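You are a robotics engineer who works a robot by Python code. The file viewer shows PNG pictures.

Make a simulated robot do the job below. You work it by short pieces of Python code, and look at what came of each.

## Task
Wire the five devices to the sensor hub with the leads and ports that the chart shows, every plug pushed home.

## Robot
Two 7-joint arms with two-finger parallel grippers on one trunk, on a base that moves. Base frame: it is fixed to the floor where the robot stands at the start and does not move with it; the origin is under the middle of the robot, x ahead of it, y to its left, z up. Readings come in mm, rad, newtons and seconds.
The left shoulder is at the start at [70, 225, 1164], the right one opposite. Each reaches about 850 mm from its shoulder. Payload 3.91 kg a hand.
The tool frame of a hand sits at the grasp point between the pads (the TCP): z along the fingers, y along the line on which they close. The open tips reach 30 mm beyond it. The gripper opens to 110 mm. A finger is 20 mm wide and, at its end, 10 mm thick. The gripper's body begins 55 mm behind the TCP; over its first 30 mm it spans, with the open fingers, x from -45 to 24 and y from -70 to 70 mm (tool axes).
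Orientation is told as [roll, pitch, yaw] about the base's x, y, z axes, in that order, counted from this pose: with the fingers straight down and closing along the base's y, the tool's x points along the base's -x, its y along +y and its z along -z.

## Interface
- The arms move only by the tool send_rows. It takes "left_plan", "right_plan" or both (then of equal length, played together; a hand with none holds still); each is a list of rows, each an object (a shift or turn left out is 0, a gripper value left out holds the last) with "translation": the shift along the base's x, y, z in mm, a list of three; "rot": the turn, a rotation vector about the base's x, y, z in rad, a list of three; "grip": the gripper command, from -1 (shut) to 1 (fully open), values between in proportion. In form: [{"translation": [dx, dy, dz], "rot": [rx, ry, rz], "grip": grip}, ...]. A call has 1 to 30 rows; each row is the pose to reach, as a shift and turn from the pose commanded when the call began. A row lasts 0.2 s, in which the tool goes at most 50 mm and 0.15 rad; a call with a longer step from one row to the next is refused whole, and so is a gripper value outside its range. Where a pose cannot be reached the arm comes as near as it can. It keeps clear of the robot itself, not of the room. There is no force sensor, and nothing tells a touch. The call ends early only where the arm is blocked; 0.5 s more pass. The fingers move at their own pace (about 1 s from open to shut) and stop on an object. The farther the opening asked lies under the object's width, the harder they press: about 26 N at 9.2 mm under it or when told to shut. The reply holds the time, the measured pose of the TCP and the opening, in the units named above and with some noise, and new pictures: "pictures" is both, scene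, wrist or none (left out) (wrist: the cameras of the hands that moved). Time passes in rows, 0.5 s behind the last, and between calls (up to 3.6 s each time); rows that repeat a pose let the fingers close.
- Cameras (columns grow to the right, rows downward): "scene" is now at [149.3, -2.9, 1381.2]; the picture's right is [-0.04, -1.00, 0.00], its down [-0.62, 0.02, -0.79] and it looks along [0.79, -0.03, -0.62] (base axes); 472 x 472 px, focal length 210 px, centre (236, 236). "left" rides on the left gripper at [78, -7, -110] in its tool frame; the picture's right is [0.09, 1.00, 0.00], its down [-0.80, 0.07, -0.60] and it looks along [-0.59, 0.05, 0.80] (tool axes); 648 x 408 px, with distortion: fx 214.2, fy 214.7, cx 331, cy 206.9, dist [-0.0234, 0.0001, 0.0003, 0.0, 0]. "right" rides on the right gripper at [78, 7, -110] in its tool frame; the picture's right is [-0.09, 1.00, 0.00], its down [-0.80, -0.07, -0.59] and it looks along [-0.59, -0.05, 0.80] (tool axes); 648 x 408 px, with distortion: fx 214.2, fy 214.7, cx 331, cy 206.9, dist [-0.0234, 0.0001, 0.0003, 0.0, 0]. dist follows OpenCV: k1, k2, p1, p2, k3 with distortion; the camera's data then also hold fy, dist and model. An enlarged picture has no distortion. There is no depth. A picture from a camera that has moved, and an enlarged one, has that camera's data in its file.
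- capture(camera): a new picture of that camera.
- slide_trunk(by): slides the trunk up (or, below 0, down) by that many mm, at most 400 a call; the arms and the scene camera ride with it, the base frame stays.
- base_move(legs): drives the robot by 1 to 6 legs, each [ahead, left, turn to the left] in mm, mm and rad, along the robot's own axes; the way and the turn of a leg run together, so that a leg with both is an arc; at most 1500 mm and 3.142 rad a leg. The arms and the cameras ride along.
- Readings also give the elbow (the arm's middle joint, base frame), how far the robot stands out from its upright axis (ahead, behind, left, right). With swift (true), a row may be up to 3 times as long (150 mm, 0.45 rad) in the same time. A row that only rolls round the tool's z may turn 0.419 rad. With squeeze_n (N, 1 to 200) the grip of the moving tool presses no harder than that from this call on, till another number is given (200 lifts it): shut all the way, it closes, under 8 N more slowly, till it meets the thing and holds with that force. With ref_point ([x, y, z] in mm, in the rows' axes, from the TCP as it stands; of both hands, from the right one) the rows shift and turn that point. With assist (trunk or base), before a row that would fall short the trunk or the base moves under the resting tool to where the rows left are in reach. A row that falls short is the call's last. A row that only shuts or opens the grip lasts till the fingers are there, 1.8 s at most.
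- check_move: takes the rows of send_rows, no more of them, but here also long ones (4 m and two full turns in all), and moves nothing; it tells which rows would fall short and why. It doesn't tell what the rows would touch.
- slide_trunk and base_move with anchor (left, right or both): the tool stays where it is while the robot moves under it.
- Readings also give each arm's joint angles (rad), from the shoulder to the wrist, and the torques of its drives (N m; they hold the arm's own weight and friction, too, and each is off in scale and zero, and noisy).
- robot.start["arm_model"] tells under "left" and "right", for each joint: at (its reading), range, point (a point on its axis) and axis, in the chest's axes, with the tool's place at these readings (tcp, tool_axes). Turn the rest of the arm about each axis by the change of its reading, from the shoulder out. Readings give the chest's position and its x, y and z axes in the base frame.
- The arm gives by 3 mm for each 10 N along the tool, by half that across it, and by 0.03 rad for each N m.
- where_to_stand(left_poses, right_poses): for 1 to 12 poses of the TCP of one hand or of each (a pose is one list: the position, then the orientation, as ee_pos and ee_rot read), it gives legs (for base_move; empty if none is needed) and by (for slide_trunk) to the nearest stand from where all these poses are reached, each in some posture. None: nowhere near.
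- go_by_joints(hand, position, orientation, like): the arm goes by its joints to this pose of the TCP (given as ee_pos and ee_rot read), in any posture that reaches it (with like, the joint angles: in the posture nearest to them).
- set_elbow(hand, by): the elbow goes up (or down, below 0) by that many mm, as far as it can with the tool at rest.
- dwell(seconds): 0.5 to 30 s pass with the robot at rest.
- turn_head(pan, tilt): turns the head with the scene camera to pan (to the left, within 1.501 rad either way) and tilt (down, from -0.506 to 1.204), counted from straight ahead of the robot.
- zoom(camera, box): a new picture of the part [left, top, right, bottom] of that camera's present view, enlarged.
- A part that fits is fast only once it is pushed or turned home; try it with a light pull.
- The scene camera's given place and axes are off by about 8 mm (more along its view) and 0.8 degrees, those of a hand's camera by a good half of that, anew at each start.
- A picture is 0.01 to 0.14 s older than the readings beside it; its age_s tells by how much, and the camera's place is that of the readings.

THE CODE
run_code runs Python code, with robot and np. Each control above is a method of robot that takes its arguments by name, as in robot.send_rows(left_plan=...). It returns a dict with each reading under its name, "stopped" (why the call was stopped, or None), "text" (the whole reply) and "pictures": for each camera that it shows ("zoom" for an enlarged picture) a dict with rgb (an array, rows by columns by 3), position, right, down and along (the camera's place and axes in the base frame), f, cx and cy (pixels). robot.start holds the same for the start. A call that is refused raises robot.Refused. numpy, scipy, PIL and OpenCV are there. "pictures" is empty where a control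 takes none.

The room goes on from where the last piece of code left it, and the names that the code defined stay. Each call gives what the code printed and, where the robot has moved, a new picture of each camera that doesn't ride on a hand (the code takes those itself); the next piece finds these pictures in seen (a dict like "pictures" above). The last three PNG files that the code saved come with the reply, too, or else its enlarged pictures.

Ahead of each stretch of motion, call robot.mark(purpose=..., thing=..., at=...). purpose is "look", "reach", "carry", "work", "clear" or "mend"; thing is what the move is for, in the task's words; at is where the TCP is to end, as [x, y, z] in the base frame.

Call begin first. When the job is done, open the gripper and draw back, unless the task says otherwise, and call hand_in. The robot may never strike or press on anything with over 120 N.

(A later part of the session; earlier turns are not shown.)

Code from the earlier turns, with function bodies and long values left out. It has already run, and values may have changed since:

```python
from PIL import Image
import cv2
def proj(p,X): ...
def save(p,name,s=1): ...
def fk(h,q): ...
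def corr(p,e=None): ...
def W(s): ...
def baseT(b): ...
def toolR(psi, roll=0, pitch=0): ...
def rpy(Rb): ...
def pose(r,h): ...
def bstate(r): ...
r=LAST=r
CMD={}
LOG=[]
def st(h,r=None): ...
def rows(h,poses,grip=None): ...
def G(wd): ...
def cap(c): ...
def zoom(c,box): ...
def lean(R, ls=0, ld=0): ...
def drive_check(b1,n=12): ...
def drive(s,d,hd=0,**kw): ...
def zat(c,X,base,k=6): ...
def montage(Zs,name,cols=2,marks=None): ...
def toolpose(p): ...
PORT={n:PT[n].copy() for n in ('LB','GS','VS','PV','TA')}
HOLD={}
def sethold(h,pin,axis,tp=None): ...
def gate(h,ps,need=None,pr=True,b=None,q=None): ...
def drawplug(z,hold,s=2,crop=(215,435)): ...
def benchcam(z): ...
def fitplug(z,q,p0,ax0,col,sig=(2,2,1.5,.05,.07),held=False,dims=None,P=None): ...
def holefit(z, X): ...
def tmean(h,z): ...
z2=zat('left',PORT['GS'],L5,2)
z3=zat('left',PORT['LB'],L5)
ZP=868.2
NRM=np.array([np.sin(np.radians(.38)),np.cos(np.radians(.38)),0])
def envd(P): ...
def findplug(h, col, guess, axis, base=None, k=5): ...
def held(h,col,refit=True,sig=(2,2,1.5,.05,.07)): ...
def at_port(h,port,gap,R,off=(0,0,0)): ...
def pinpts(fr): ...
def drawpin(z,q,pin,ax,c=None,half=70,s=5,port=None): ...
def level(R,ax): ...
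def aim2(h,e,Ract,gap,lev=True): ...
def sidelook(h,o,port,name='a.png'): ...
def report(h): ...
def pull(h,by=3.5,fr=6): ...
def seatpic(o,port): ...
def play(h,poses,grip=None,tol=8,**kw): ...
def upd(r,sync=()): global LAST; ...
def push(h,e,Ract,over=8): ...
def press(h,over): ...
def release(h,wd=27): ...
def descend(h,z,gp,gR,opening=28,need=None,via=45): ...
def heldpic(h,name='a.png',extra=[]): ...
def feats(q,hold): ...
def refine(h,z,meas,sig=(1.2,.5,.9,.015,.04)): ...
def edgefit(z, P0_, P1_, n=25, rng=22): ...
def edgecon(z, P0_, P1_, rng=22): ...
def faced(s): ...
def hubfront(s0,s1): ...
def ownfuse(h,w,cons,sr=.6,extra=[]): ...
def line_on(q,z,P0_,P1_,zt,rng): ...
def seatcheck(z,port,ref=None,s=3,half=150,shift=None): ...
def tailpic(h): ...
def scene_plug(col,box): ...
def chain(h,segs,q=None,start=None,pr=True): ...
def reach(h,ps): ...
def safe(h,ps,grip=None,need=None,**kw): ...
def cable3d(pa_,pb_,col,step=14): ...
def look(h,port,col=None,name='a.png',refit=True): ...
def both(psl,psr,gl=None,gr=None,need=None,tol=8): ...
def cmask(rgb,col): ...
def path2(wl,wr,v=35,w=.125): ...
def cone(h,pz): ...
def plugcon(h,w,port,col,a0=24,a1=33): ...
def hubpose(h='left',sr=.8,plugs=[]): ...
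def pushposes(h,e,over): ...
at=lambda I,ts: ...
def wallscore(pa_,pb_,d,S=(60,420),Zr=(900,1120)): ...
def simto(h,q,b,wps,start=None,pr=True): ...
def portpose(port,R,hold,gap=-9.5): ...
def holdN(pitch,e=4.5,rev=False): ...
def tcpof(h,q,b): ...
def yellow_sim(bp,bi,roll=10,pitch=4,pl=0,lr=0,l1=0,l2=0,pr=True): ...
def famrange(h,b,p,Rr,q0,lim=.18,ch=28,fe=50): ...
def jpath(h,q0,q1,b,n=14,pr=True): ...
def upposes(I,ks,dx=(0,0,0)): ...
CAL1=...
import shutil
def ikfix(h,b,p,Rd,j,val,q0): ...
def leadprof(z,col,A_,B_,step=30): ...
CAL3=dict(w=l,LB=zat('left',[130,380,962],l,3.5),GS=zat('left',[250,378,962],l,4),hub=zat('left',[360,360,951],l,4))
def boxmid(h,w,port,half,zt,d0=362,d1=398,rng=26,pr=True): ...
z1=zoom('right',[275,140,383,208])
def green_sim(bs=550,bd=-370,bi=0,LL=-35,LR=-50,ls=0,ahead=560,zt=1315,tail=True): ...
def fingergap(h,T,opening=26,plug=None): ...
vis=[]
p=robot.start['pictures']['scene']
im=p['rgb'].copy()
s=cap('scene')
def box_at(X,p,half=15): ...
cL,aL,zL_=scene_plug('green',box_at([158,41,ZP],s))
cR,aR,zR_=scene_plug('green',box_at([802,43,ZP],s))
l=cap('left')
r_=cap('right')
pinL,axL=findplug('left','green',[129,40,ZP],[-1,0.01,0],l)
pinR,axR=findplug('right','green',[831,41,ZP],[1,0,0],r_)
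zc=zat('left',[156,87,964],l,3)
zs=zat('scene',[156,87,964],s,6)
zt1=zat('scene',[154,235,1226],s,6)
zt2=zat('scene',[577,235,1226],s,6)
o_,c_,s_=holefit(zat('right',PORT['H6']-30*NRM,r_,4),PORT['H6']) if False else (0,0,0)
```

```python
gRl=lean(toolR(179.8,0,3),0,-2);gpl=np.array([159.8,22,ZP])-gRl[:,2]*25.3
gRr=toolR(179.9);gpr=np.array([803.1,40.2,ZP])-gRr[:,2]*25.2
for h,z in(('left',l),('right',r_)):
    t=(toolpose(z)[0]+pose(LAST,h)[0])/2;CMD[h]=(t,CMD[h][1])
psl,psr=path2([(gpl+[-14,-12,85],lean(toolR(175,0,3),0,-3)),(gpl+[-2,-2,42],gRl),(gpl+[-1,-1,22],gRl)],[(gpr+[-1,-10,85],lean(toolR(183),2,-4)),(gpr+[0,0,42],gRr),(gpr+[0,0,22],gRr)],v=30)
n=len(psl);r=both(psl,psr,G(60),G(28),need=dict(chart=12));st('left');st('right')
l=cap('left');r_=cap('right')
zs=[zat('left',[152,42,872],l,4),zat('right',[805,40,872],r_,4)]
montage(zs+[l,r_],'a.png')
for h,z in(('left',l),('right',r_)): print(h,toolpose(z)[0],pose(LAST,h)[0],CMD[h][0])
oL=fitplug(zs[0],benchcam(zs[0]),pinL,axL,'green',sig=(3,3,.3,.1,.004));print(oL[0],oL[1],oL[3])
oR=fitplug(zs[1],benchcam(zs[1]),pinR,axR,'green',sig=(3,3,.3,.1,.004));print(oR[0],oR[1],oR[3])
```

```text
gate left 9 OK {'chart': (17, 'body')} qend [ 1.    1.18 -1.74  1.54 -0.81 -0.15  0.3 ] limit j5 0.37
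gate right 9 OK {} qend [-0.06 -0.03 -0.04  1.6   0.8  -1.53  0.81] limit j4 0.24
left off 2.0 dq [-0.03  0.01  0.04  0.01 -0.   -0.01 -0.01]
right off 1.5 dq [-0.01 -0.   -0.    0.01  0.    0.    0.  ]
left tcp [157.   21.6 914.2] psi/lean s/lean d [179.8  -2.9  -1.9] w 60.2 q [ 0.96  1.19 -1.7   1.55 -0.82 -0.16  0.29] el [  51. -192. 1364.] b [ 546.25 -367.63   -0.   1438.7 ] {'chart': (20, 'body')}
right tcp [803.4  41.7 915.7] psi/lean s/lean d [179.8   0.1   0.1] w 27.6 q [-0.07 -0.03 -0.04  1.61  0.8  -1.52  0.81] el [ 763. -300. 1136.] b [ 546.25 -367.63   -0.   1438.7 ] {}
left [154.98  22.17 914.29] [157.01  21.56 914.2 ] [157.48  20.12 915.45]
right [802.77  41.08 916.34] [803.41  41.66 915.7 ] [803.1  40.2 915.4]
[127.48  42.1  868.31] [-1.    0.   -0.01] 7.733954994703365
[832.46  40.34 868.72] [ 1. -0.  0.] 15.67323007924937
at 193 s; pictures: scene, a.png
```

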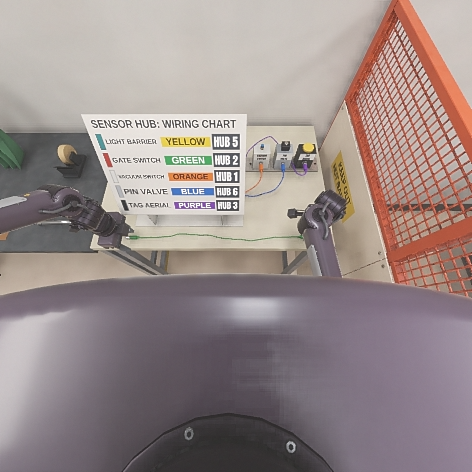

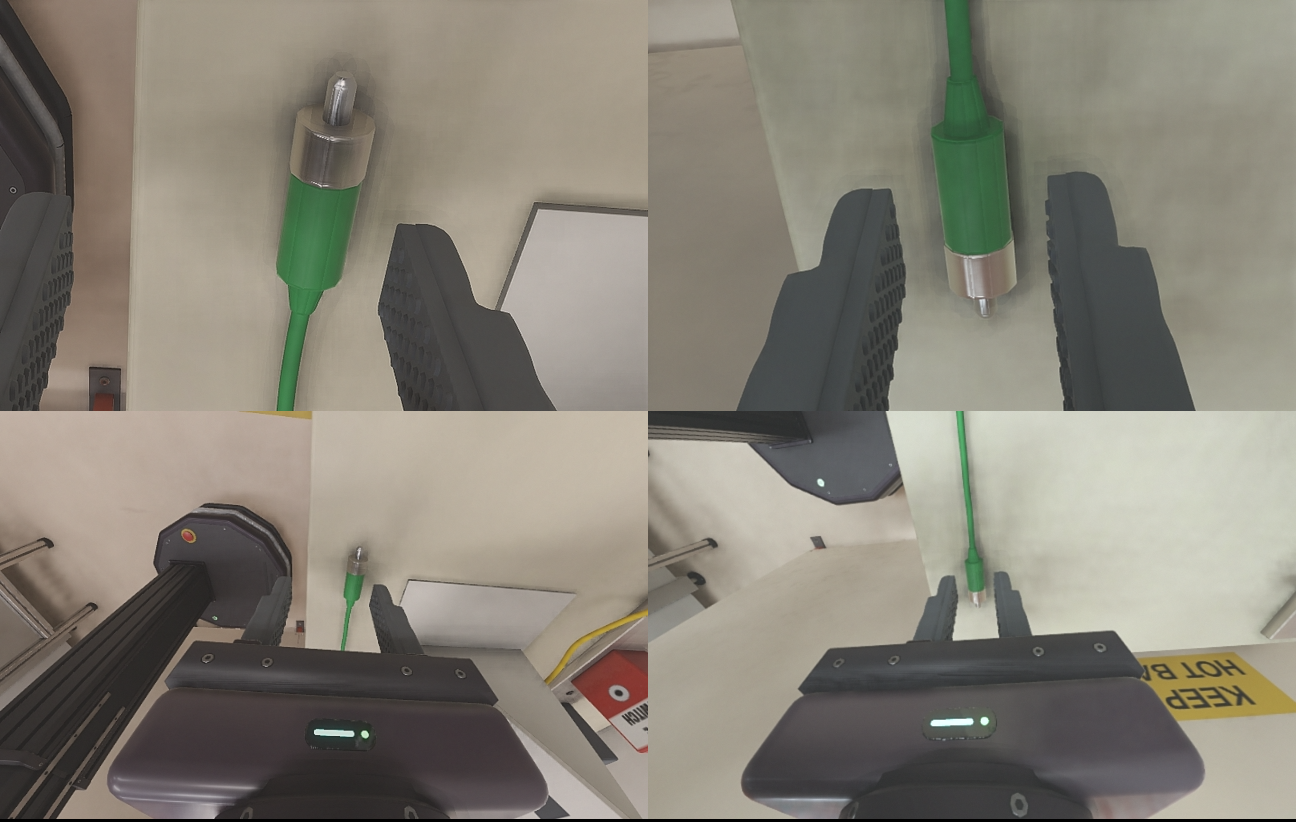

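```python
gpl2=gpl+[.8,-1,1.0];gpr2=gpr+[-.2,-.7,-.3]
psl=[(gpl2+[0,0,k],gRl) for k in (16,7,2,0)];psr=[(gpr2+[0,0,k],gRr) for k in (16,7,2,0)]
r=both(psl,psr,need=dict(chart=10))
print(pose(r,'left')[0],pose(r,'right')[0])
assert pose(r,'left')[0][2]>892.2
r=robot.send_rows(left_plan=rows('left',psl[-1:],-1),right_plan=rows('right',psr[-1:],-1));upd(r);st('left');st('right')
l=cap('left');r_=cap('right');COL={'left':'green','right':'green'}
for h,z,ax in(('left',l,-1.),('right',r_,1.)):
    t,R=tmean(h,z);c=t+R[:,2]*(t[2]-ZP)/-R[2,2];a=R[:,0]*(1 if h=='left' else -1);a[2]=0;a/=np.linalg.norm(a);sethold(h,c+30*a,a,(t,R));print(h,HOLD[h])
H0=dict(HOLD)
zl,ol=held('left','green',False,sig=(3,2,1.,.05,.03));zr,or_=held('right','green',True,sig=(3,2,1.,.05,.03))
Image.fromarray(np.hstack([drawplug(zl,ol[:2]),drawplug(zr,HOLD['right']),np.vstack([l['rgb'],r_['rgb'],np.zeros((6,648,3),np.uint8)])])).save('a.png')
```

```text
gate left 4 OK {'chart': (13, 'body')} qend [ 0.93  1.14 -1.71  1.48 -0.78 -0.15  0.28] limit j5 0.65
gate right 4 OK {} qend [-0.05 -0.09  0.02  1.53  0.75 -1.44  0.79] limit j2 0.31
left off 2.4 dq [ 0.03  0.01 -0.05  0.02  0.02  0.    0.01]
right off 2.7 dq [-0.01  0.   -0.01  0.02  0.01 -0.01  0.  ]
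[158.35  21.34 892.6 ] [801.43  41.68 893.6 ]
left tcp [158.6  21.5 892.6] psi/lean s/lean d [179.9  -2.6  -1.7] w 13.5 q [ 0.96  1.14 -1.75  1.49 -0.77 -0.15  0.3 ] el [  58. -180. 1354.] b [ 546.25 -367.63   -0.   1438.1 ] {'chart': (14, 'body')}
right tcp [801.5  41.8 893.2] psi/lean s/lean d [179.8  -0.1   0.2] w 13.6 q [-0.07 -0.09  0.02  1.55  0.76 -1.45  0.79] el [ 750. -297. 1141.] b [ 546.25 -367.63   -0.   1438.1 ] {}
left (array([29.97,  0.04, 24.11]), array([ 1.  ,  0.  , -0.05]))
right (array([-30.  ,   0.  ,  25.41]), array([-1.,  0.,  0.]))
plug [28.73  0.47 25.27] [ 1.    0.01 -0.04] pitch -2.1 shift [-1.28 -0.07 -0.8  -0.01 -0.01  0.25] 37 [0.4  0.07 0.5  0.   0.01 0.04]
plug [-28.7   -0.23  24.33] [-1.   -0.01  0.  ] pitch 0.1 shift [-1.3  -0.01  1.13 -0.01 -0.    0.27] 18 [0.16 0.09 0.29 0.01 0.02 0.04]
at 195 s; pictures: scene, a.png
```

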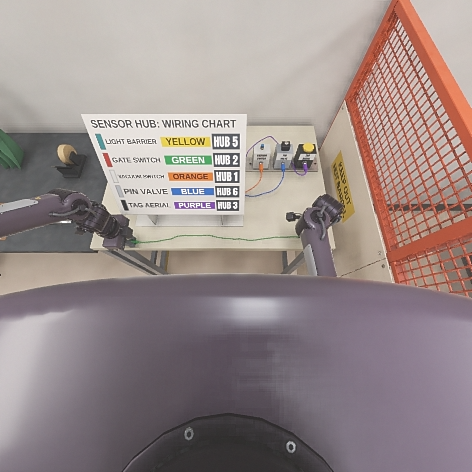

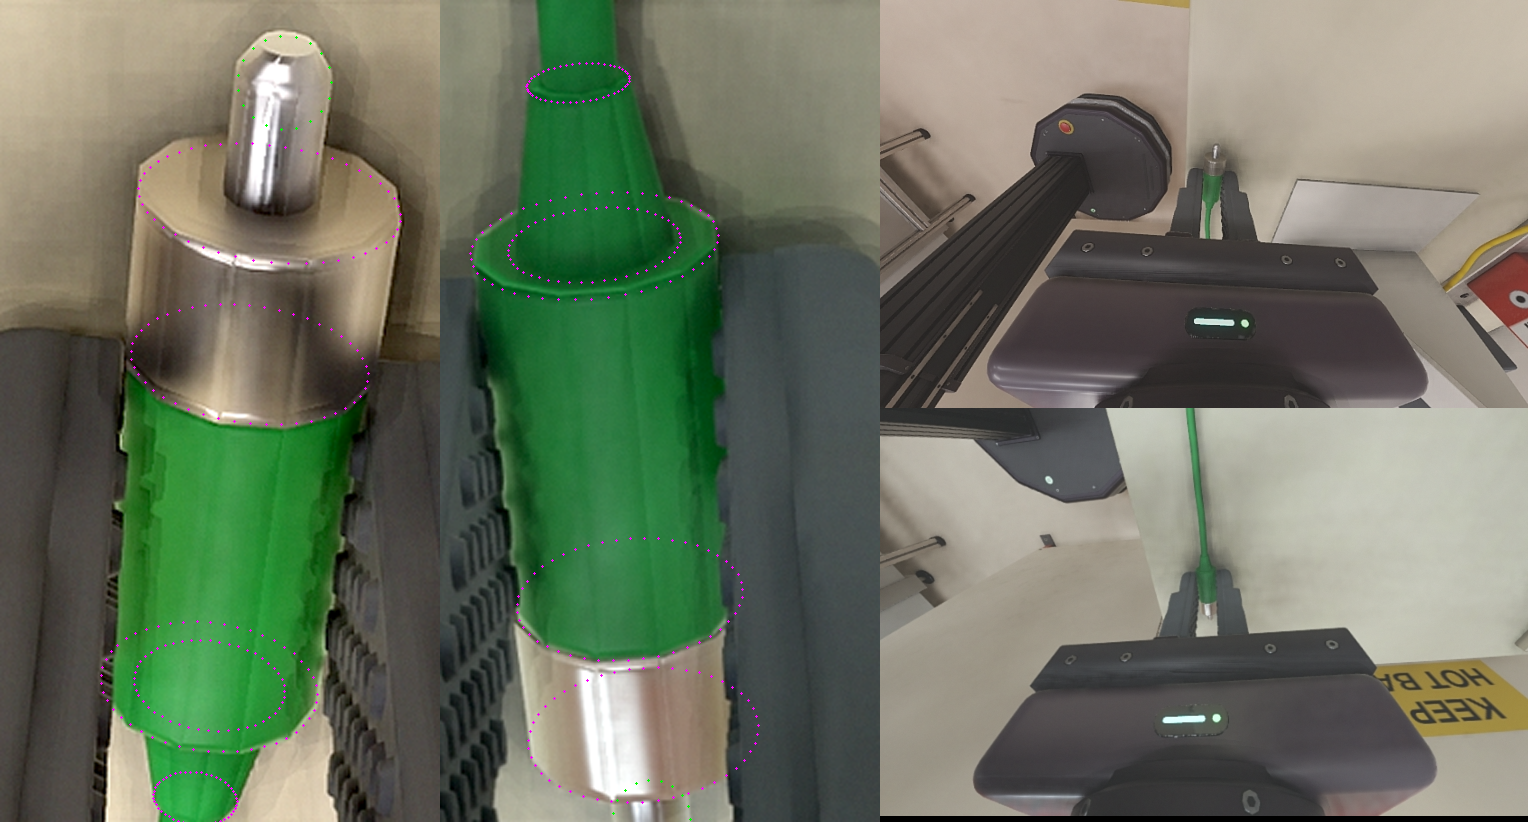

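```python
HOLD['left']=(np.array([28.9,0.3,24.6]),H0['left'][1]);refine('left',zl,np.array([30,268,428,751,138,401.]),sig=(2,.5,.7,.015,.02))
def spaced(wl,wr,D):
    out=[]
    for (pl_,Rl_),(pr_,Rr_),d_ in zip(wl,wr,D):
        pr_=np.array(pr_,float)
        for _ in range(3): pr_[0]+=d_-np.linalg.norm(cone('left',(np.array(pl_,float),Rl_))-cone('right',(pr_,Rr_)))
        out.append((pr_,Rr_))
    return out
LL,LR,ls=-35,-48,7;d1=-367.6+555;zt=1316;L3=toolR(180,0,3)
wl=[([158,13,945],lean(L3,0,-4)),([127,42,1090],lean(L3,0,LL*.55)),([90,d1-50,1260],lean(L3,0,LL*.9)),([86,d1,zt+3],lean(L3,0,LL))]
wr=spaced(wl,[([795,38,945],lean(gRr,0,-5)),([762,72,1090],lean(gRr,ls*.5,LR*.55)),([725,d1-38,1260],lean(gRr,ls,LR*.9)),([722,d1,zt],lean(gRr,ls,LR))],[593,590,590,590])
psl,psr=path2(wl,wr,v=36,w=.125);print(len(psl),[round(np.linalg.norm(cone('left',a)-cone('right',c))) for a,c in [(CMD['left'],CMD['right'])]+list(zip(psl,psr))])
mid=[(cone('left',a)+cone('right',c))/2-[0,0,60] for a,c in zip(psl,psr)];print('lead mid to chart',envd(np.array(mid))['chart'].round())
robot.mark(purpose='carry',thing='green lead over the chart',at=[float(x) for x in W([410,318,935])])
r=both(psl,psr,need=dict(chart=10));st('left');st('right')
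s=cap('scene');save(s,'a.png',2);l=cap('left');r_=cap('right');Image.fromarray(np.vstack([l['rgb'],r_['rgb']])).save('b.png')
print(leadprof(s,'green',cone('left',CMD['left']),cone('right',CMD['right']),15).tolist())
```

```text
hold (array([29.54,  0.18, 23.85]), array([ 1.  ,  0.  , -0.06])) pitch -3.6 [ 0.62 -1.79  0.87 -0.27 -0.01  0.07]
16 [596, 596, 594, 593, 592, 591, 591, 590, 590, 590, 590, 590, 590, 590, 590, 590, 590]
lead mid to chart [154. 132. 102.  70.  42.  31.  39.  40.  41.  42.  43.  44.  44.  40.  36.  35.]
gate left 16 OK {'chart': (15, 'body')} qend [ 1.55  1.42 -1.23  1.63 -1.29 -0.06  0.18] limit j5 0.18
gate right 16 OK {} qend [ 0.43  0.14 -0.32  2.14  0.82 -1.71  1.15] limit j4 0.28
left off 1.4 dq [-0.    0.02  0.01  0.02 -0.   -0.    0.01]
right off 2.1 dq [ 0.    0.01 -0.01  0.02  0.01 -0.01  0.  ]
left tcp [  85.6  188.8 1318.9] psi/lean s/lean d [178.3  -2.7 -34.9] w 13.5 q [ 1.55  1.43 -1.22  1.65 -1.29 -0.06  0.19] el [  30. -235. 1445.] b [ 546.25 -367.63   -0.   1439.1 ] {}
right tcp [ 725.4  188.6 1317.5] psi/lean s/lean d [-177.1    6.5  -47.7] w 13.5 q [ 0.43  0.15 -0.33  2.15  0.83 -1.72  1.16] el [ 811. -159. 1175.] b [ 546.25 -367.63   -0.   1439.1 ] {}
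[[-111.0, 202.0, 1140.0], [-5.0, 202.0, 1205.0], [114.0, 202.0, 1296.0], [144.0, 202.0, 1293.0], [171.0, 203.0, 1286.0], [201.0, 203.0, 1281.0], [230.0, 203.0, 1274.0], [263.0, 203.0, 1273.0], [293.0, 203.0, 1266.0], [325.0, 203.0, 1259.0], [359.0, 203.0, 1258.0], [352.0, 203.0, 1117.0], [427.0, 203.0, 1250.0], [451.0, 204.0, 1180.0], [499.0, 204.0, 1259.0], [534.0, 204.0, 1262.0], [568.0, 204.0, 1276.0], [600.0, 204.0, 1290.0], [631.0, 204.0, 1298.0], [662.0, 204.0, 1304.0], [694.0, 204.0, 1304.0], [725.0, 204.0, 1306.0]]
at 199 s; pictures: scene, a.png, b.png
```

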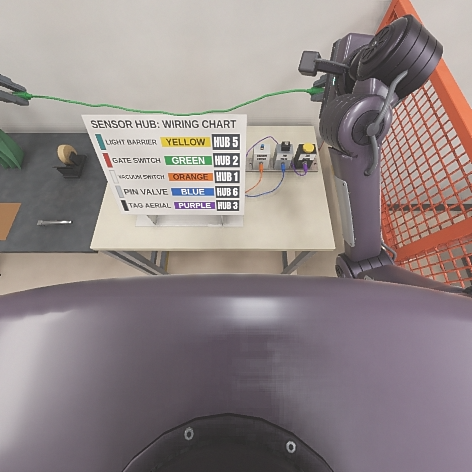

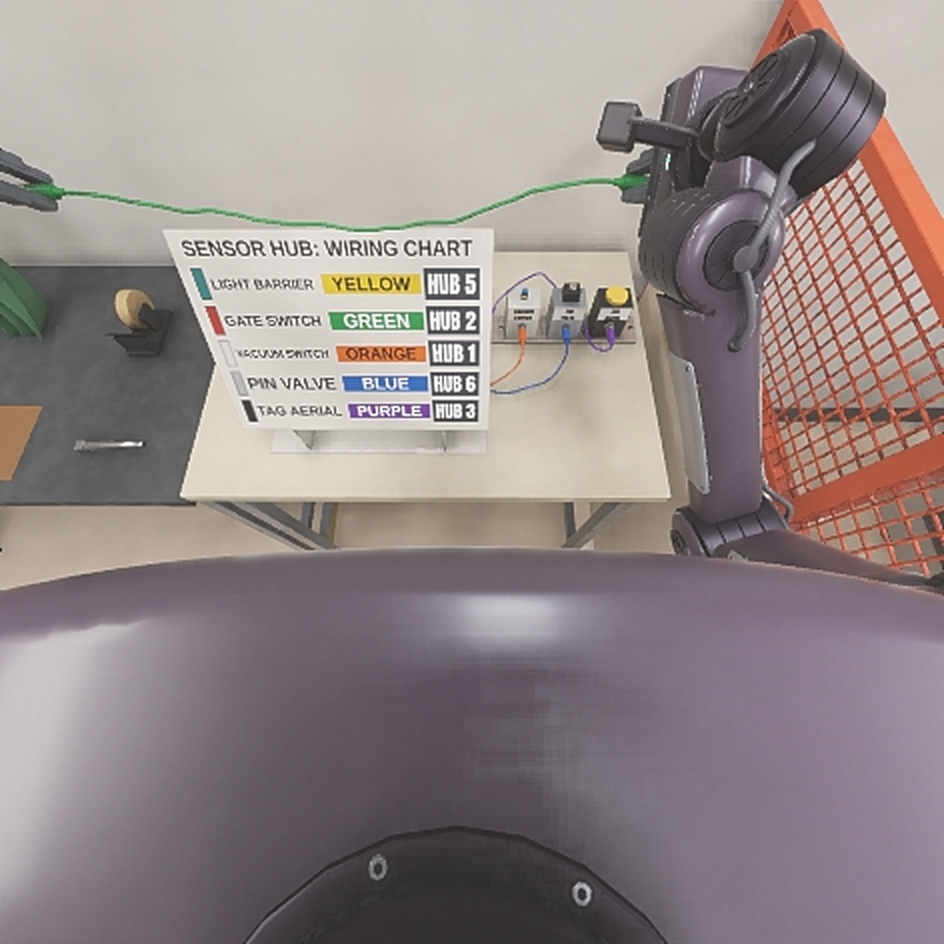

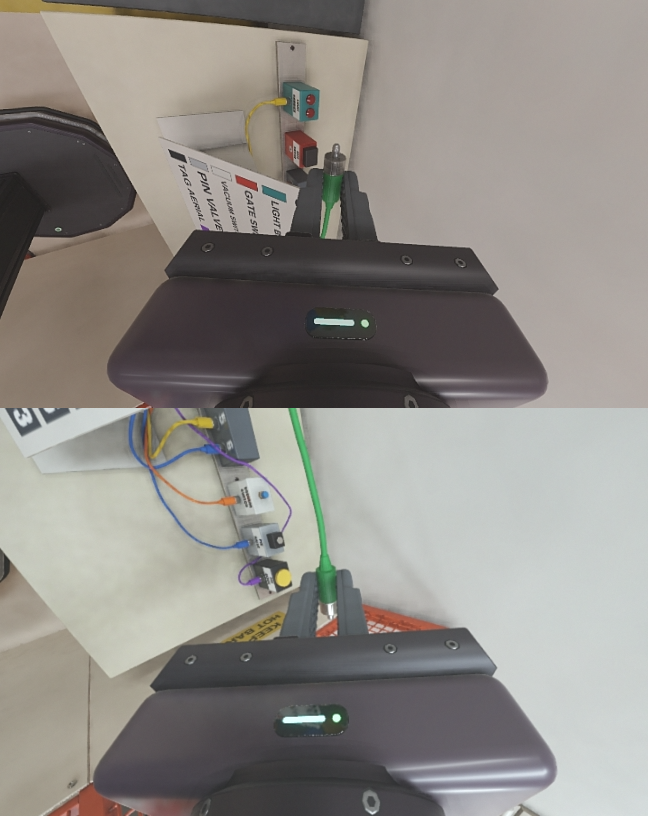

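```python
o=drive_check([552,7,0,bstate(LAST)[3]],25);assert min(o.values())>40
r=drive(552,7,0);st('left');st('right')
s=cap('scene');save(s,'a.png',2);l=cap('left');r_=cap('right');Image.fromarray(np.vstack([l['rgb'],r_['rgb']])).save('b.png')
print(leadprof(s,'green',cone('left',CMD['left']),cone('right',CMD['right']),20).tolist())
```

```text
left {'chart': (122, 'body'), 'gus': (209, 'body'), 'dev': (370, 'body'), 'bench': (476, 'body'), 'fence': (541, 'sh'), 'wall': (58, 'body')}
right {'chart': (156, 'fa'), 'gus': (249, 'fa'), 'dev': (191, 'el'), 'bench': (267, 'el'), 'fence': (108, 'el'), 'wall': (71, 'body')}
base [ 552.85    5.68    0.01 1439.9 ]
left tcp [  86.2  556.  1317.2] psi/lean s/lean d [178.8  -2.5 -34.8] w 13.4 q [ 1.54  1.43 -1.22  1.65 -1.29 -0.06  0.19] el [  31.  130. 1444.] b [ 552.85    5.68    0.01 1439.9 ] {'wall': (62, 'body')}
right tcp [ 726.   562.9 1316.3] psi/lean s/lean d [-176.7    6.7  -47.7] w 13.5 q [ 0.43  0.15 -0.32  2.15  0.83 -1.72  1.15] el [ 817.  217. 1177.] b [ 552.85    5.68    0.01 1439.9 ] {}
[[92.0, 571.0, 1296.0], [132.0, 571.0, 1293.0], [169.0, 572.0, 1284.0], [208.0, 573.0, 1276.0], [252.0, 573.0, 1274.0], [68.0, 571.0, 811.0], [335.0, 574.0, 1256.0], [381.0, 575.0, 1253.0], [426.0, 576.0, 1248.0], [474.0, 576.0, 1252.0], [522.0, 577.0, 1257.0], [568.0, 578.0, 1274.0], [611.0, 578.0, 1292.0], [653.0, 579.0, 1300.0], [695.0, 580.0, 1303.0]]
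at 202 s; pictures: scene, a.png, b.png
```

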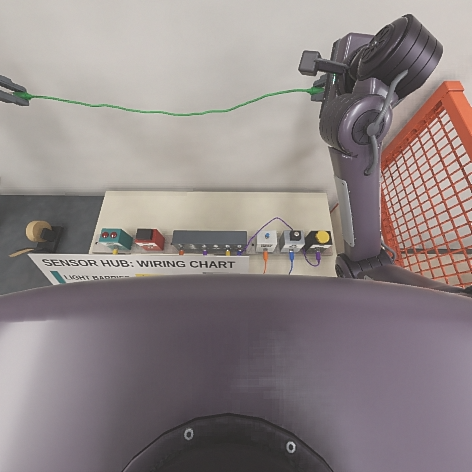

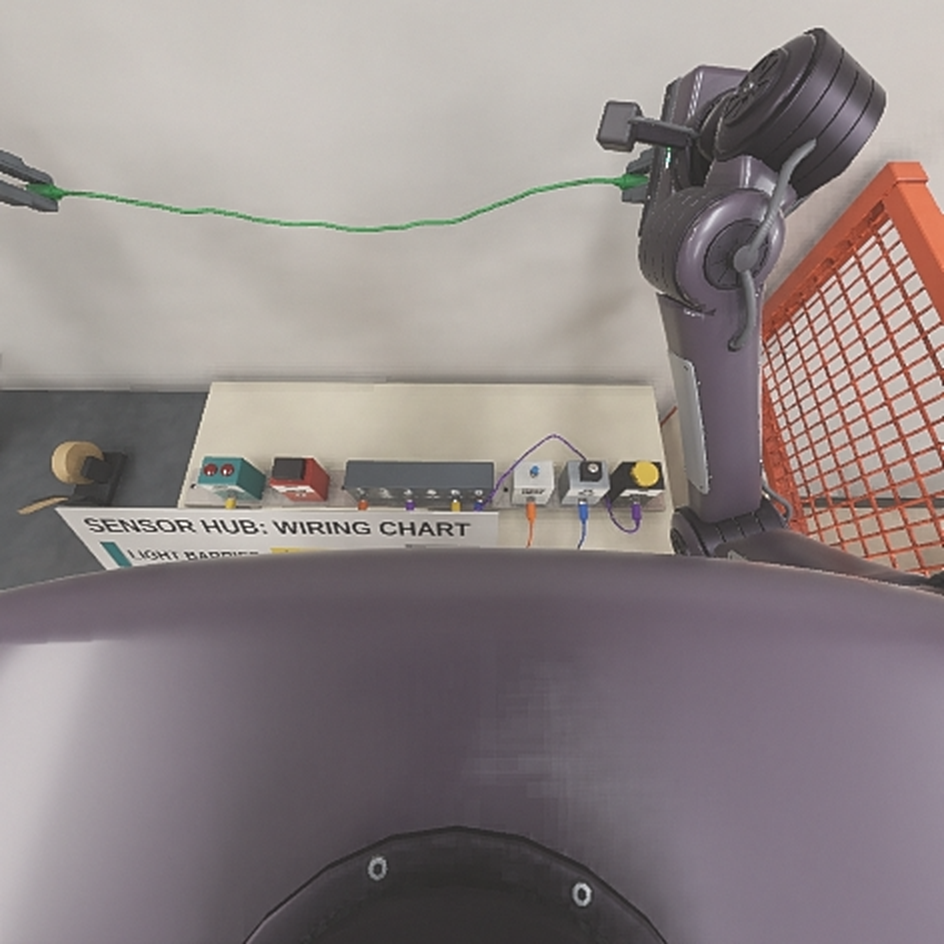

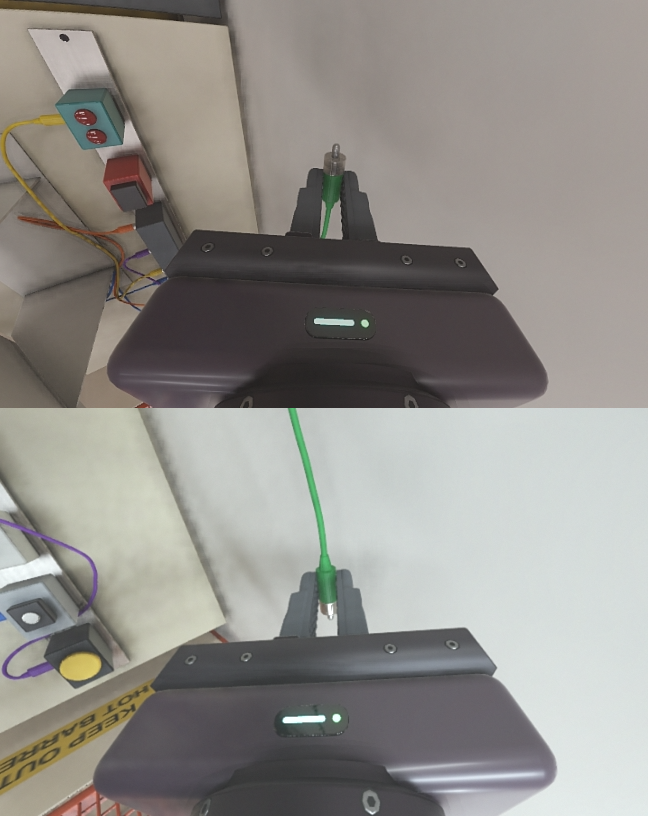

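```python
capc=[[226,361,980],[274,361,980],[226,397,980],[274,397,980]]
montage([zat('left',[250,379,975],l,6),zat('scene',[250,379,975],s,6),CAL1['GS'],CAL3['GS']],'a.png',marks=capc+[list(PORT['GS'])])
L3=toolR(180,0,3.6)
wl=[([86,452,1170],lean(L3,0,LL*.45)),([88,320,1055],lean(L3,-2,0)),([104,306,1040],lean(toolR(160,0,3.6),-4,2)),([172,318,1002],toolR(112,0,5))]
wr=spaced(wl[:2],[([723,472,1170],lean(gRr,ls*.5+2,LR*.55)),([724,374,1055],lean(gRr,5,-13))],[590,589])+[([706,348,1043],lean(toolR(196),6,-12)),([640,335,1022],lean(toolR(243),7,-8))]
psl,psr=path2(wl,wr,v=34,w=.13);print(len(psl),[round(np.linalg.norm(cone('left',a)-cone('right',c))) for a,c in [(CMD['left'],CMD['right'])]+list(zip(psl,psr))])
okl,Ql,_=gate('left',psl);okr,Qr,_=gate('right',psr);b=bstate(LAST);R,t=baseT(b)
print([fk('right',q)[0][3].round().tolist() for q in Qr[::3]])
HN=HOLD['right'];RrH=lean(toolR(-90.4,0,0),20,0);RrH=level(RrH,HN[1])@RrH;pH2,_=at_port('right',PORT['H2'],4,RrH)
Rm=lean(toolR(-92,0,0),14,0);pm=np.array([540,330,1000.])
for j5 in(-.6,-.8,-1.):
    qm,e=ikfix('right',b,pm,Rm,4,j5,[-.3,0,-.45,1.9,j5,-1.57,1.]);print('mid',qm,fk('right',qm)[0][3].round());mn,T=jpath('right',Qr[-1],qm,b,19);print(fingergap('right',T,13.6,HN))
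    for j3 in(-.7,-.8):
        qh,e=ikfix('right',b,pH2+[14,-2,52],RrH,2,j3,[.2,0.1,j3,1.5,-1.,-1.1,1.8]);print('  hover',qh,fk('right',qh)[0][3].round());mn,T=jpath('right',qm,qh,b,19);print('  ',fingergap('right',T,13.6,HN))
```

```text
22 [590, 590, 590, 590, 590, 590, 590, 590, 589, 589, 589, 589, 585, 572, 560, 544, 527, 510, 493, 477, 462, 451, 446]
gate left 22 OK {'chart': (38, 'j6')} qend [ 1.1   1.42 -1.68  1.92 -1.1  -0.19 -0.75] limit j5 0.18
gate right 22 OK {'chart': (33, 'cam')} qend [-0.32  0.2  -0.56  2.16  0.51 -1.61  0.56] limit j6 0.21
[[202.0, -265.0, -265.0], [155.0, -287.0, -280.0], [100.0, -297.0, -290.0], [41.0, -295.0, -291.0], [-4.0, -283.0, -286.0], [-18.0, -278.0, -283.0], [-15.0, -275.0, -285.0], [-9.0, -274.0, -287.0]]
mid [-0.3  -0.19 -0.33  1.92 -0.6  -1.63  0.9 ] [  -3. -163. -286.]
jpath {'chart': (31, 'cam'), 'gus': (43, 'cam')} [[640.0, 335.0, 1022.0], [624.0, 339.0, 1017.0], [607.0, 341.0, 1013.0], [591.0, 341.0, 1009.0], [574.0, 339.0, 1005.0], [557.0, 336.0, 1002.0], [540.0, 330.0, 1000.0]]
(np.float64(8.0), array([ 629.,  338., 1019.]))
  hover [ 0.11 -0.07 -0.7   1.56 -1.19 -1.27  1.92] [ 115. -191. -294.]
jpath {'chart': (24, 'fa'), 'gus': (6, 'cam')} [[540.0, 330.0, 1000.0], [510.0, 339.0, 1003.0], [482.0, 342.0, 1004.0], [459.0, 341.0, 1003.0], [440.0, 335.0, 1000.0], [427.0, 327.0, 994.0], [422.0, 317.0, 985.0]]
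   (np.float64(5.0), array([422., 317., 985.]))
  hover [ 0.21 -0.02 -0.8   1.55 -1.25 -1.17  2.09] [ 144. -206. -289.]
jpath {'chart': (26, 'fa'), 'gus': (10, 'cam')} [[540.0, 330.0, 1000.0], [504.0, 343.0, 1006.0], [473.0, 348.0, 1011.0], [447.0, 346.0, 1011.0], [428.0, 338.0, 1007.0], [420.0, 328.0, 998.0], [422.0, 317.0, 985.0]]
   (np.float64(5.0), array([422., 317., 985.]))
mid [-0.29 -0.22 -0.28  1.9  -0.8  -1.64  1.04] [   2. -153. -284.]
jpath {'chart': (31, 'cam'), 'gus': (43, 'cam')} [[640.0, 335.0, 1022.0], [623.0, 341.0, 1018.0], [607.0, 344.0, 1013.0], [590.0, 344.0, 1009.0], [573.0, 342.0, 1005.0], [557.0, 337.0, 1002.0], [540.0, 330.0, 1000.0]]
(np.float64(7.7), array([ 629.,  339., 1019.]))
  hover [ 0.11 -0.07 -0.7   1.56 -1.19 -1.27  1.92] [ 115. -191. -294.]
jpath {'chart': (25, 'fa'), 'gus': (6, 'cam')} [[540.0, 330.0, 1000.0], [510.0, 338.0, 1004.0], [482.0, 341.0, 1006.0], [459.0, 340.0, 1005.0], [440.0, 334.0, 1001.0], [428.0, 326.0, 995.0], [422.0, 317.0, 985.0]]
   (np.float64(5.0), array([422., 317., 985.]))
  hover [ 0.21 -0.02 -0.8   1.55 -1.25 -1.17  2.09] [ 144. -206. -289.]
jpath {'chart': (27, 'fa'), 'gus': (10, 'cam')} [[540.0, 330.0, 1000.0], [504.0, 342.0, 1008.0], [473.0, 346.0, 1012.0], [447.0, 344.0, 1013.0], [429.0, 337.0, 1008.0], [420.0, 327.0, 999.0], [422.0, 317.0, 985.0]]
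   (np.float64(5.0), array([422., 317., 985.]))
mid [-0.27 -0.27 -0.22  1.87 -1.   -1.66  1.18] [   8. -141. -282.]
jpath {'chart': (31, 'cam'), 'gus': (43, 'cam')} [[640.0, 335.0, 1022.0], [623.0, 343.0, 1018.0], [606.0, 347.0, 1014.0], [589.0, 347.0, 1009.0], [572.0, 344.0, 1005.0], [556.0, 338.0, 1002.0], [540.0, 330.0, 1000.0]]
(np.float64(7.5), array([ 628.,  341., 1019.]))
  hover [ 0.11 -0.07 -0.7   1.56 -1.19 -1.27  1.92] [ 115. -191. -294.]
jpath {'chart': (26, 'fa'), 'gus': (6, 'cam')} [[540.0, 330.0, 1000.0], [510.0, 338.0, 1005.0], [482.0, 341.0, 1007.0], [459.0, 339.0, 1007.0], [441.0, 334.0, 1003.0], [428.0, 326.0, 996.0], [422.0, 317.0, 985.0]]
   (np.float64(5.0), array([422., 317., 985.]))
  hover [ 0.21 -0.02 -0.8   1.55 -1.25 -1.17  2.09] [ 144. -206. -289.]
jpath {'chart': (28, 'fa'), 'gus': (11, 'cam')} [[540.0, 330.0, 1000.0], [504.0, 342.0, 1009.0], [473.0, 346.0, 1014.0], [448.0, 343.0, 1015.0], [430.0, 336.0, 1010.0], [421.0, 327.0, 1000.0], [422.0, 317.0, 985.0]]
   (np.float64(5.0), array([422., 317., 985.]))
at 202 s; pictures: a.png
```

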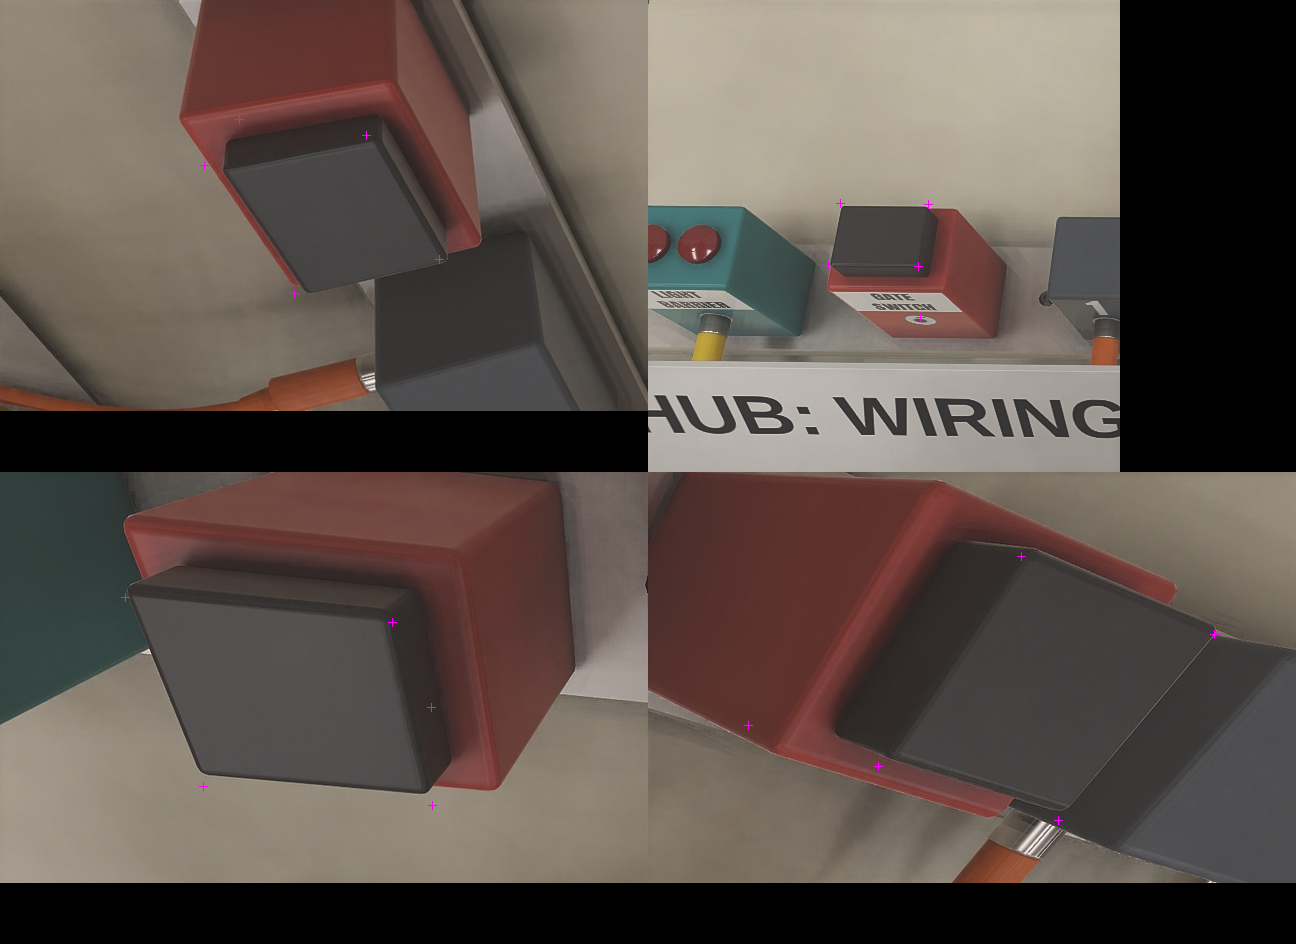

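```python
r=both(psl,psr);st('left');st('right')
b=bstate(LAST);q2=np.array(LAST['right_joint angles'])
for roll,dz in((20,52),(20,58),(24,56)):
    Rh=lean(toolR(-90.4,0,0),roll,0)
    for j3 in(-.65,-.75):
        qh,e=ikfix('right',b,pH2+[6,-1,dz],Rh,2,j3,[.2,0.1,j3,1.5,-1.,-1.1,1.8]);print(roll,dz,'hover',qh,fk('right',qh)[0][3].round());mn,T=jpath('right',q2,qh,b,25);print('  ',fingergap('right',T,13.6,HN))
        simto('right',qh,b,[(pH2,RrH),(pH2+NRM*23,RrH)])
l=cap('left');r_=cap('right');zs=zoom('scene',[90,170,330,290])
Image.fromarray(np.vstack([l['rgb'],r_['rgb']])).resize((972,1224),Image.LANCZOS).save('b.png')
```

```text
gate left 22 OK {'chart': (38, 'j6')} qend [ 1.1   1.42 -1.68  1.92 -1.1  -0.19 -0.75] limit j5 0.18
gate right 22 OK {'chart': (33, 'cam')} qend [-0.32  0.2  -0.56  2.16  0.51 -1.61  0.56] limit j6 0.21
left off 1.8 dq [-0.01  0.02  0.02  0.02 -0.    0.    0.  ]
right off 1.0 dq [ 0.    0.02 -0.01  0.01  0.03 -0.01 -0.01]
left tcp [ 171.8  318.2 1003.8] psi/lean s/lean d [112.   -2.1   4.5] w 13.4 q [ 1.09  1.44 -1.67  1.93 -1.1  -0.19 -0.74] el [  32.  124. 1409.] b [ 552.85    5.68    0.01 1439.9 ] {'chart': (39, 'j6'), 'gus': (68, 'body')}
right tcp [ 640.   334.2 1021.4] psi/lean s/lean d [-117.4    6.8   -8.1] w 13.6 q [-0.31  0.21 -0.57  2.17  0.55 -1.61  0.54] el [ 830.    3. 1152.] b [ 552.85    5.68    0.01 1439.9 ] {'chart': (32, 'cam')}
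20 52 hover [ 0.04 -0.13 -0.65  1.56 -1.05 -1.34  1.72] [  94. -175. -295.]
jpath {'chart': (17, 'fa'), 'gus': (14, 'cam')} [[641.0, 334.0, 1026.0], [615.0, 347.0, 1016.0], [585.0, 357.0, 1008.0], [554.0, 363.0, 1001.0], [522.0, 364.0, 995.0], [491.0, 359.0, 991.0], [461.0, 350.0, 987.0], [435.0, 336.0, 985.0], [414.0, 318.0, 985.0]]
   (np.float64(-3.5), array([452., 346., 986.]))
right 5 OK err 0.0 q [ 0.18 -0.06 -0.79  1.36 -0.85 -1.13  1.65] el [ 747.  144. 1149.] lim j2 0.30 {'chart': (21, 'fa'), 'gus': (24, 'cam'), 'dev': (9, 'body')}
20 52 hover [ 0.17 -0.07 -0.75  1.53 -1.21 -1.23  2.  ] [ 131. -192. -291.]
jpath {'chart': (26, 'j5'), 'gus': (21, 'cam')} [[641.0, 334.0, 1026.0], [611.0, 353.0, 1018.0], [577.0, 366.0, 1012.0], [542.0, 374.0, 1007.0], [506.0, 375.0, 1002.0], [474.0, 369.0, 998.0], [446.0, 356.0, 993.0], [425.0, 339.0, 989.0], [414.0, 318.0, 985.0]]
   (np.float64(0.1), array([431., 345., 990.]))
right 5 OK err 0.0 q [ 0.28 -0.01 -0.89  1.34 -0.94 -1.04  1.83] el [ 758.  171. 1156.] lim j5 0.31 {'chart': (34, 'cam'), 'gus': (24, 'cam'), 'dev': (9, 'body')}
20 58 hover [ 0.06 -0.13 -0.65  1.56 -1.15 -1.34  1.83] [ 101. -174. -294.]
jpath {'chart': (20, 'fa'), 'gus': (17, 'cam')} [[641.0, 334.0, 1026.0], [614.0, 349.0, 1017.0], [583.0, 359.0, 1010.0], [551.0, 365.0, 1004.0], [518.0, 366.0, 999.0], [487.0, 361.0, 995.0], [458.0, 351.0, 992.0], [433.0, 336.0, 991.0], [414.0, 318.0, 991.0]]
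   (np.float64(1.1), array([441., 342., 991.]))
right 5 OK err 0.0 q [ 0.21 -0.04 -0.82  1.36 -0.89 -1.1   1.71] el [ 751.  153. 1151.] lim j2 0.30 {'chart': (24, 'fa'), 'gus': (24, 'cam'), 'dev': (9, 'body')}
20 58 hover [ 0.18 -0.07 -0.75  1.53 -1.27 -1.23  2.06] [ 135. -190. -290.]
jpath {'chart': (26, 'j5'), 'gus': (23, 'cam')} [[641.0, 334.0, 1026.0], [610.0, 353.0, 1019.0], [576.0, 368.0, 1014.0], [539.0, 375.0, 1010.0], [504.0, 376.0, 1006.0], [471.0, 369.0, 1002.0], [444.0, 357.0, 998.0], [424.0, 339.0, 994.0], [414.0, 318.0, 991.0]]
   (np.float64(4.8), array([424., 339., 994.]))
right 5 OK err 0.0 q [ 0.29 -0.   -0.91  1.34 -0.95 -1.03  1.86] el [ 760.  175. 1157.] lim j5 0.26 {'chart': (31, 'cam'), 'gus': (24, 'cam'), 'dev': (9, 'body')}
24 56 hover [ 0.05 -0.09 -0.65  1.59 -1.1  -1.25  1.78] [  97. -186. -296.]
jpath {'chart': (27, 'fa'), 'gus': (14, 'cam')} [[641.0, 334.0, 1026.0], [615.0, 350.0, 1018.0], [585.0, 362.0, 1011.0], [554.0, 369.0, 1005.0], [521.0, 371.0, 999.0], [489.0, 366.0, 995.0], [459.0, 355.0, 992.0], [433.0, 339.0, 990.0], [414.0, 318.0, 989.0]]
   (np.float64(0.1), array([441., 345., 990.]))
right 5 OK err 0.0 q [ 0.19 -0.05 -0.8   1.36 -0.87 -1.12  1.68] el [ 748.  148. 1150.] lim j2 0.33 {'chart': (29, 'fa'), 'gus': (18, 'cam'), 'dev': (9, 'body')}
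24 56 hover [ 0.15 -0.02 -0.75  1.57 -1.18 -1.15  1.97] [ 127. -205. -293.]
jpath {'chart': (27, 'j5'), 'gus': (16, 'cam')} [[641.0, 334.0, 1026.0], [612.0, 354.0, 1020.0], [579.0, 370.0, 1015.0], [544.0, 378.0, 1011.0], [508.0, 380.0, 1007.0], [475.0, 373.0, 1002.0], [447.0, 360.0, 998.0], [426.0, 341.0, 993.0], [414.0, 318.0, 989.0]]
   (np.float64(2.9), array([426., 341., 993.]))
right 5 OK err 0.0 q [ 0.27 -0.01 -0.88  1.34 -0.93 -1.05  1.82] el [ 758.  169. 1155.] lim j5 0.34 {'chart': (33, 'cam'), 'gus': (18, 'cam'), 'dev': (9, 'body')}
at 207 s; pictures: scene, b.png
```

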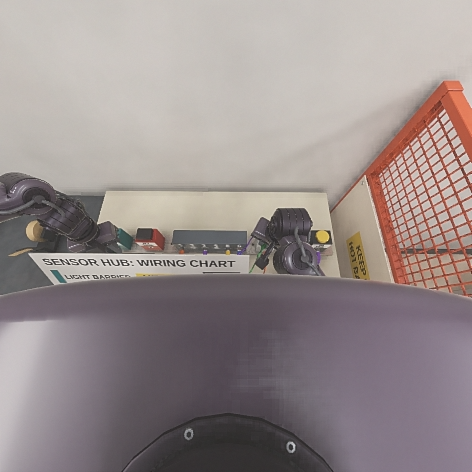

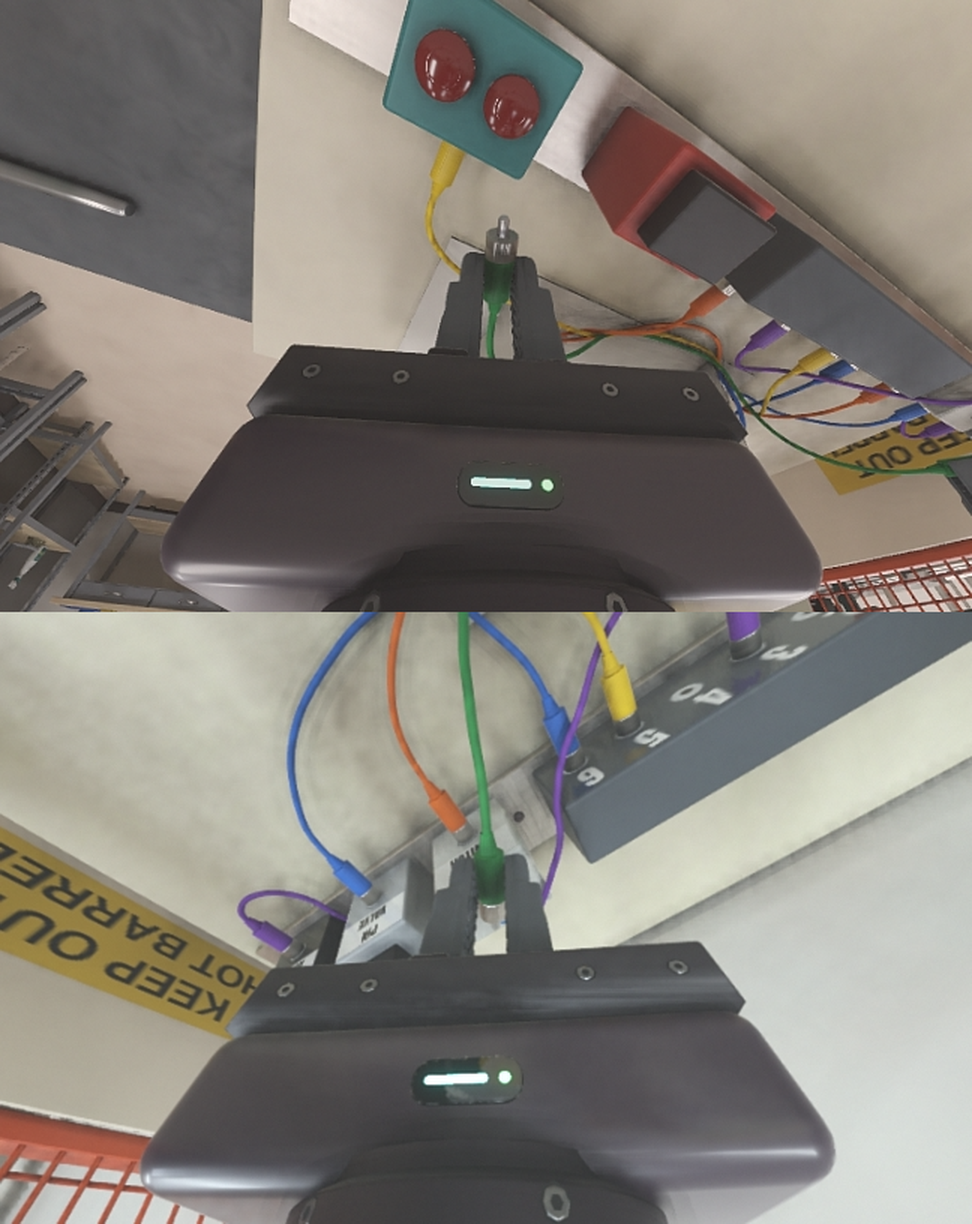

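```python
Rh=lean(toolR(-90.4,0,0),21.5,0);tgt=pH2+[7,0,61]
qh,e=ikfix('right',b,tgt,Rh,2,-.75,[.2,0.1,-.75,1.5,-1.,-1.1,1.8]);print(qh);mn,T=jpath('right',q2,qh,b,25);fg=fingergap('right',T,13.6,HN);print(fg)
assert mn['chart'][0]>=22 and mn['gus'][0]>=10 and fg[0]>4
robot.mark(purpose='carry',thing='green plug to HUB 2',at=[float(x) for x in W(pH2)])
r=robot.go_by_joints(hand='right',position=[float(x) for x in W(tgt)],orientation=[float(x) for x in rpy(Rh)],like=[float(x) for x in qh]);upd(r);CMD['right']=(tgt,Rh);st('right');st('left')
r_=cap('right');l=cap('left');z1=zat('right',PORT['H2']-25*NRM,r_,2.5);z2=zat('right',PORT['GS'],r_,6)
o_,c_,s_=holefit(z2,PORT['GS']);print('GS hole',c_-PORT['GS'],s_)
z3=zat('right',PORT['H4'],r_,6);o_,c_,s_=holefit(z3,PORT['H4']);print('H4 hole',c_-PORT['H4'],s_)
montage([l,r_,z1,z2],'a.png',marks=[PORT['GS'],PORT['H2'],PORT['H4']])
```

```text
[ 0.18 -0.05 -0.75  1.55 -1.27 -1.2   2.07]
jpath {'chart': (26, 'j5'), 'gus': (20, 'cam')} [[641.0, 334.0, 1026.0], [611.0, 354.0, 1020.0], [576.0, 370.0, 1016.0], [540.0, 378.0, 1012.0], [504.0, 379.0, 1009.0], [471.0, 372.0, 1005.0], [444.0, 359.0, 1002.0], [424.0, 341.0, 998.0], [415.0, 319.0, 994.0]]
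(np.float64(7.3), array([424., 341., 998.]))
Traceback (most recent call last):
  File "code152", line 5, in <module>
    r=robot.go_by_joints(hand='right',position=[float(x) for x in W(tgt)],orientation=[float(x) for x in rpy(Rh)],like=[float(x) for x in qh]);upd(r);CMD['right']=(tgt,Rh);st('right');st('left')
Refused: it found no way there; nothing moved
at 207 s; pictures: scene
```

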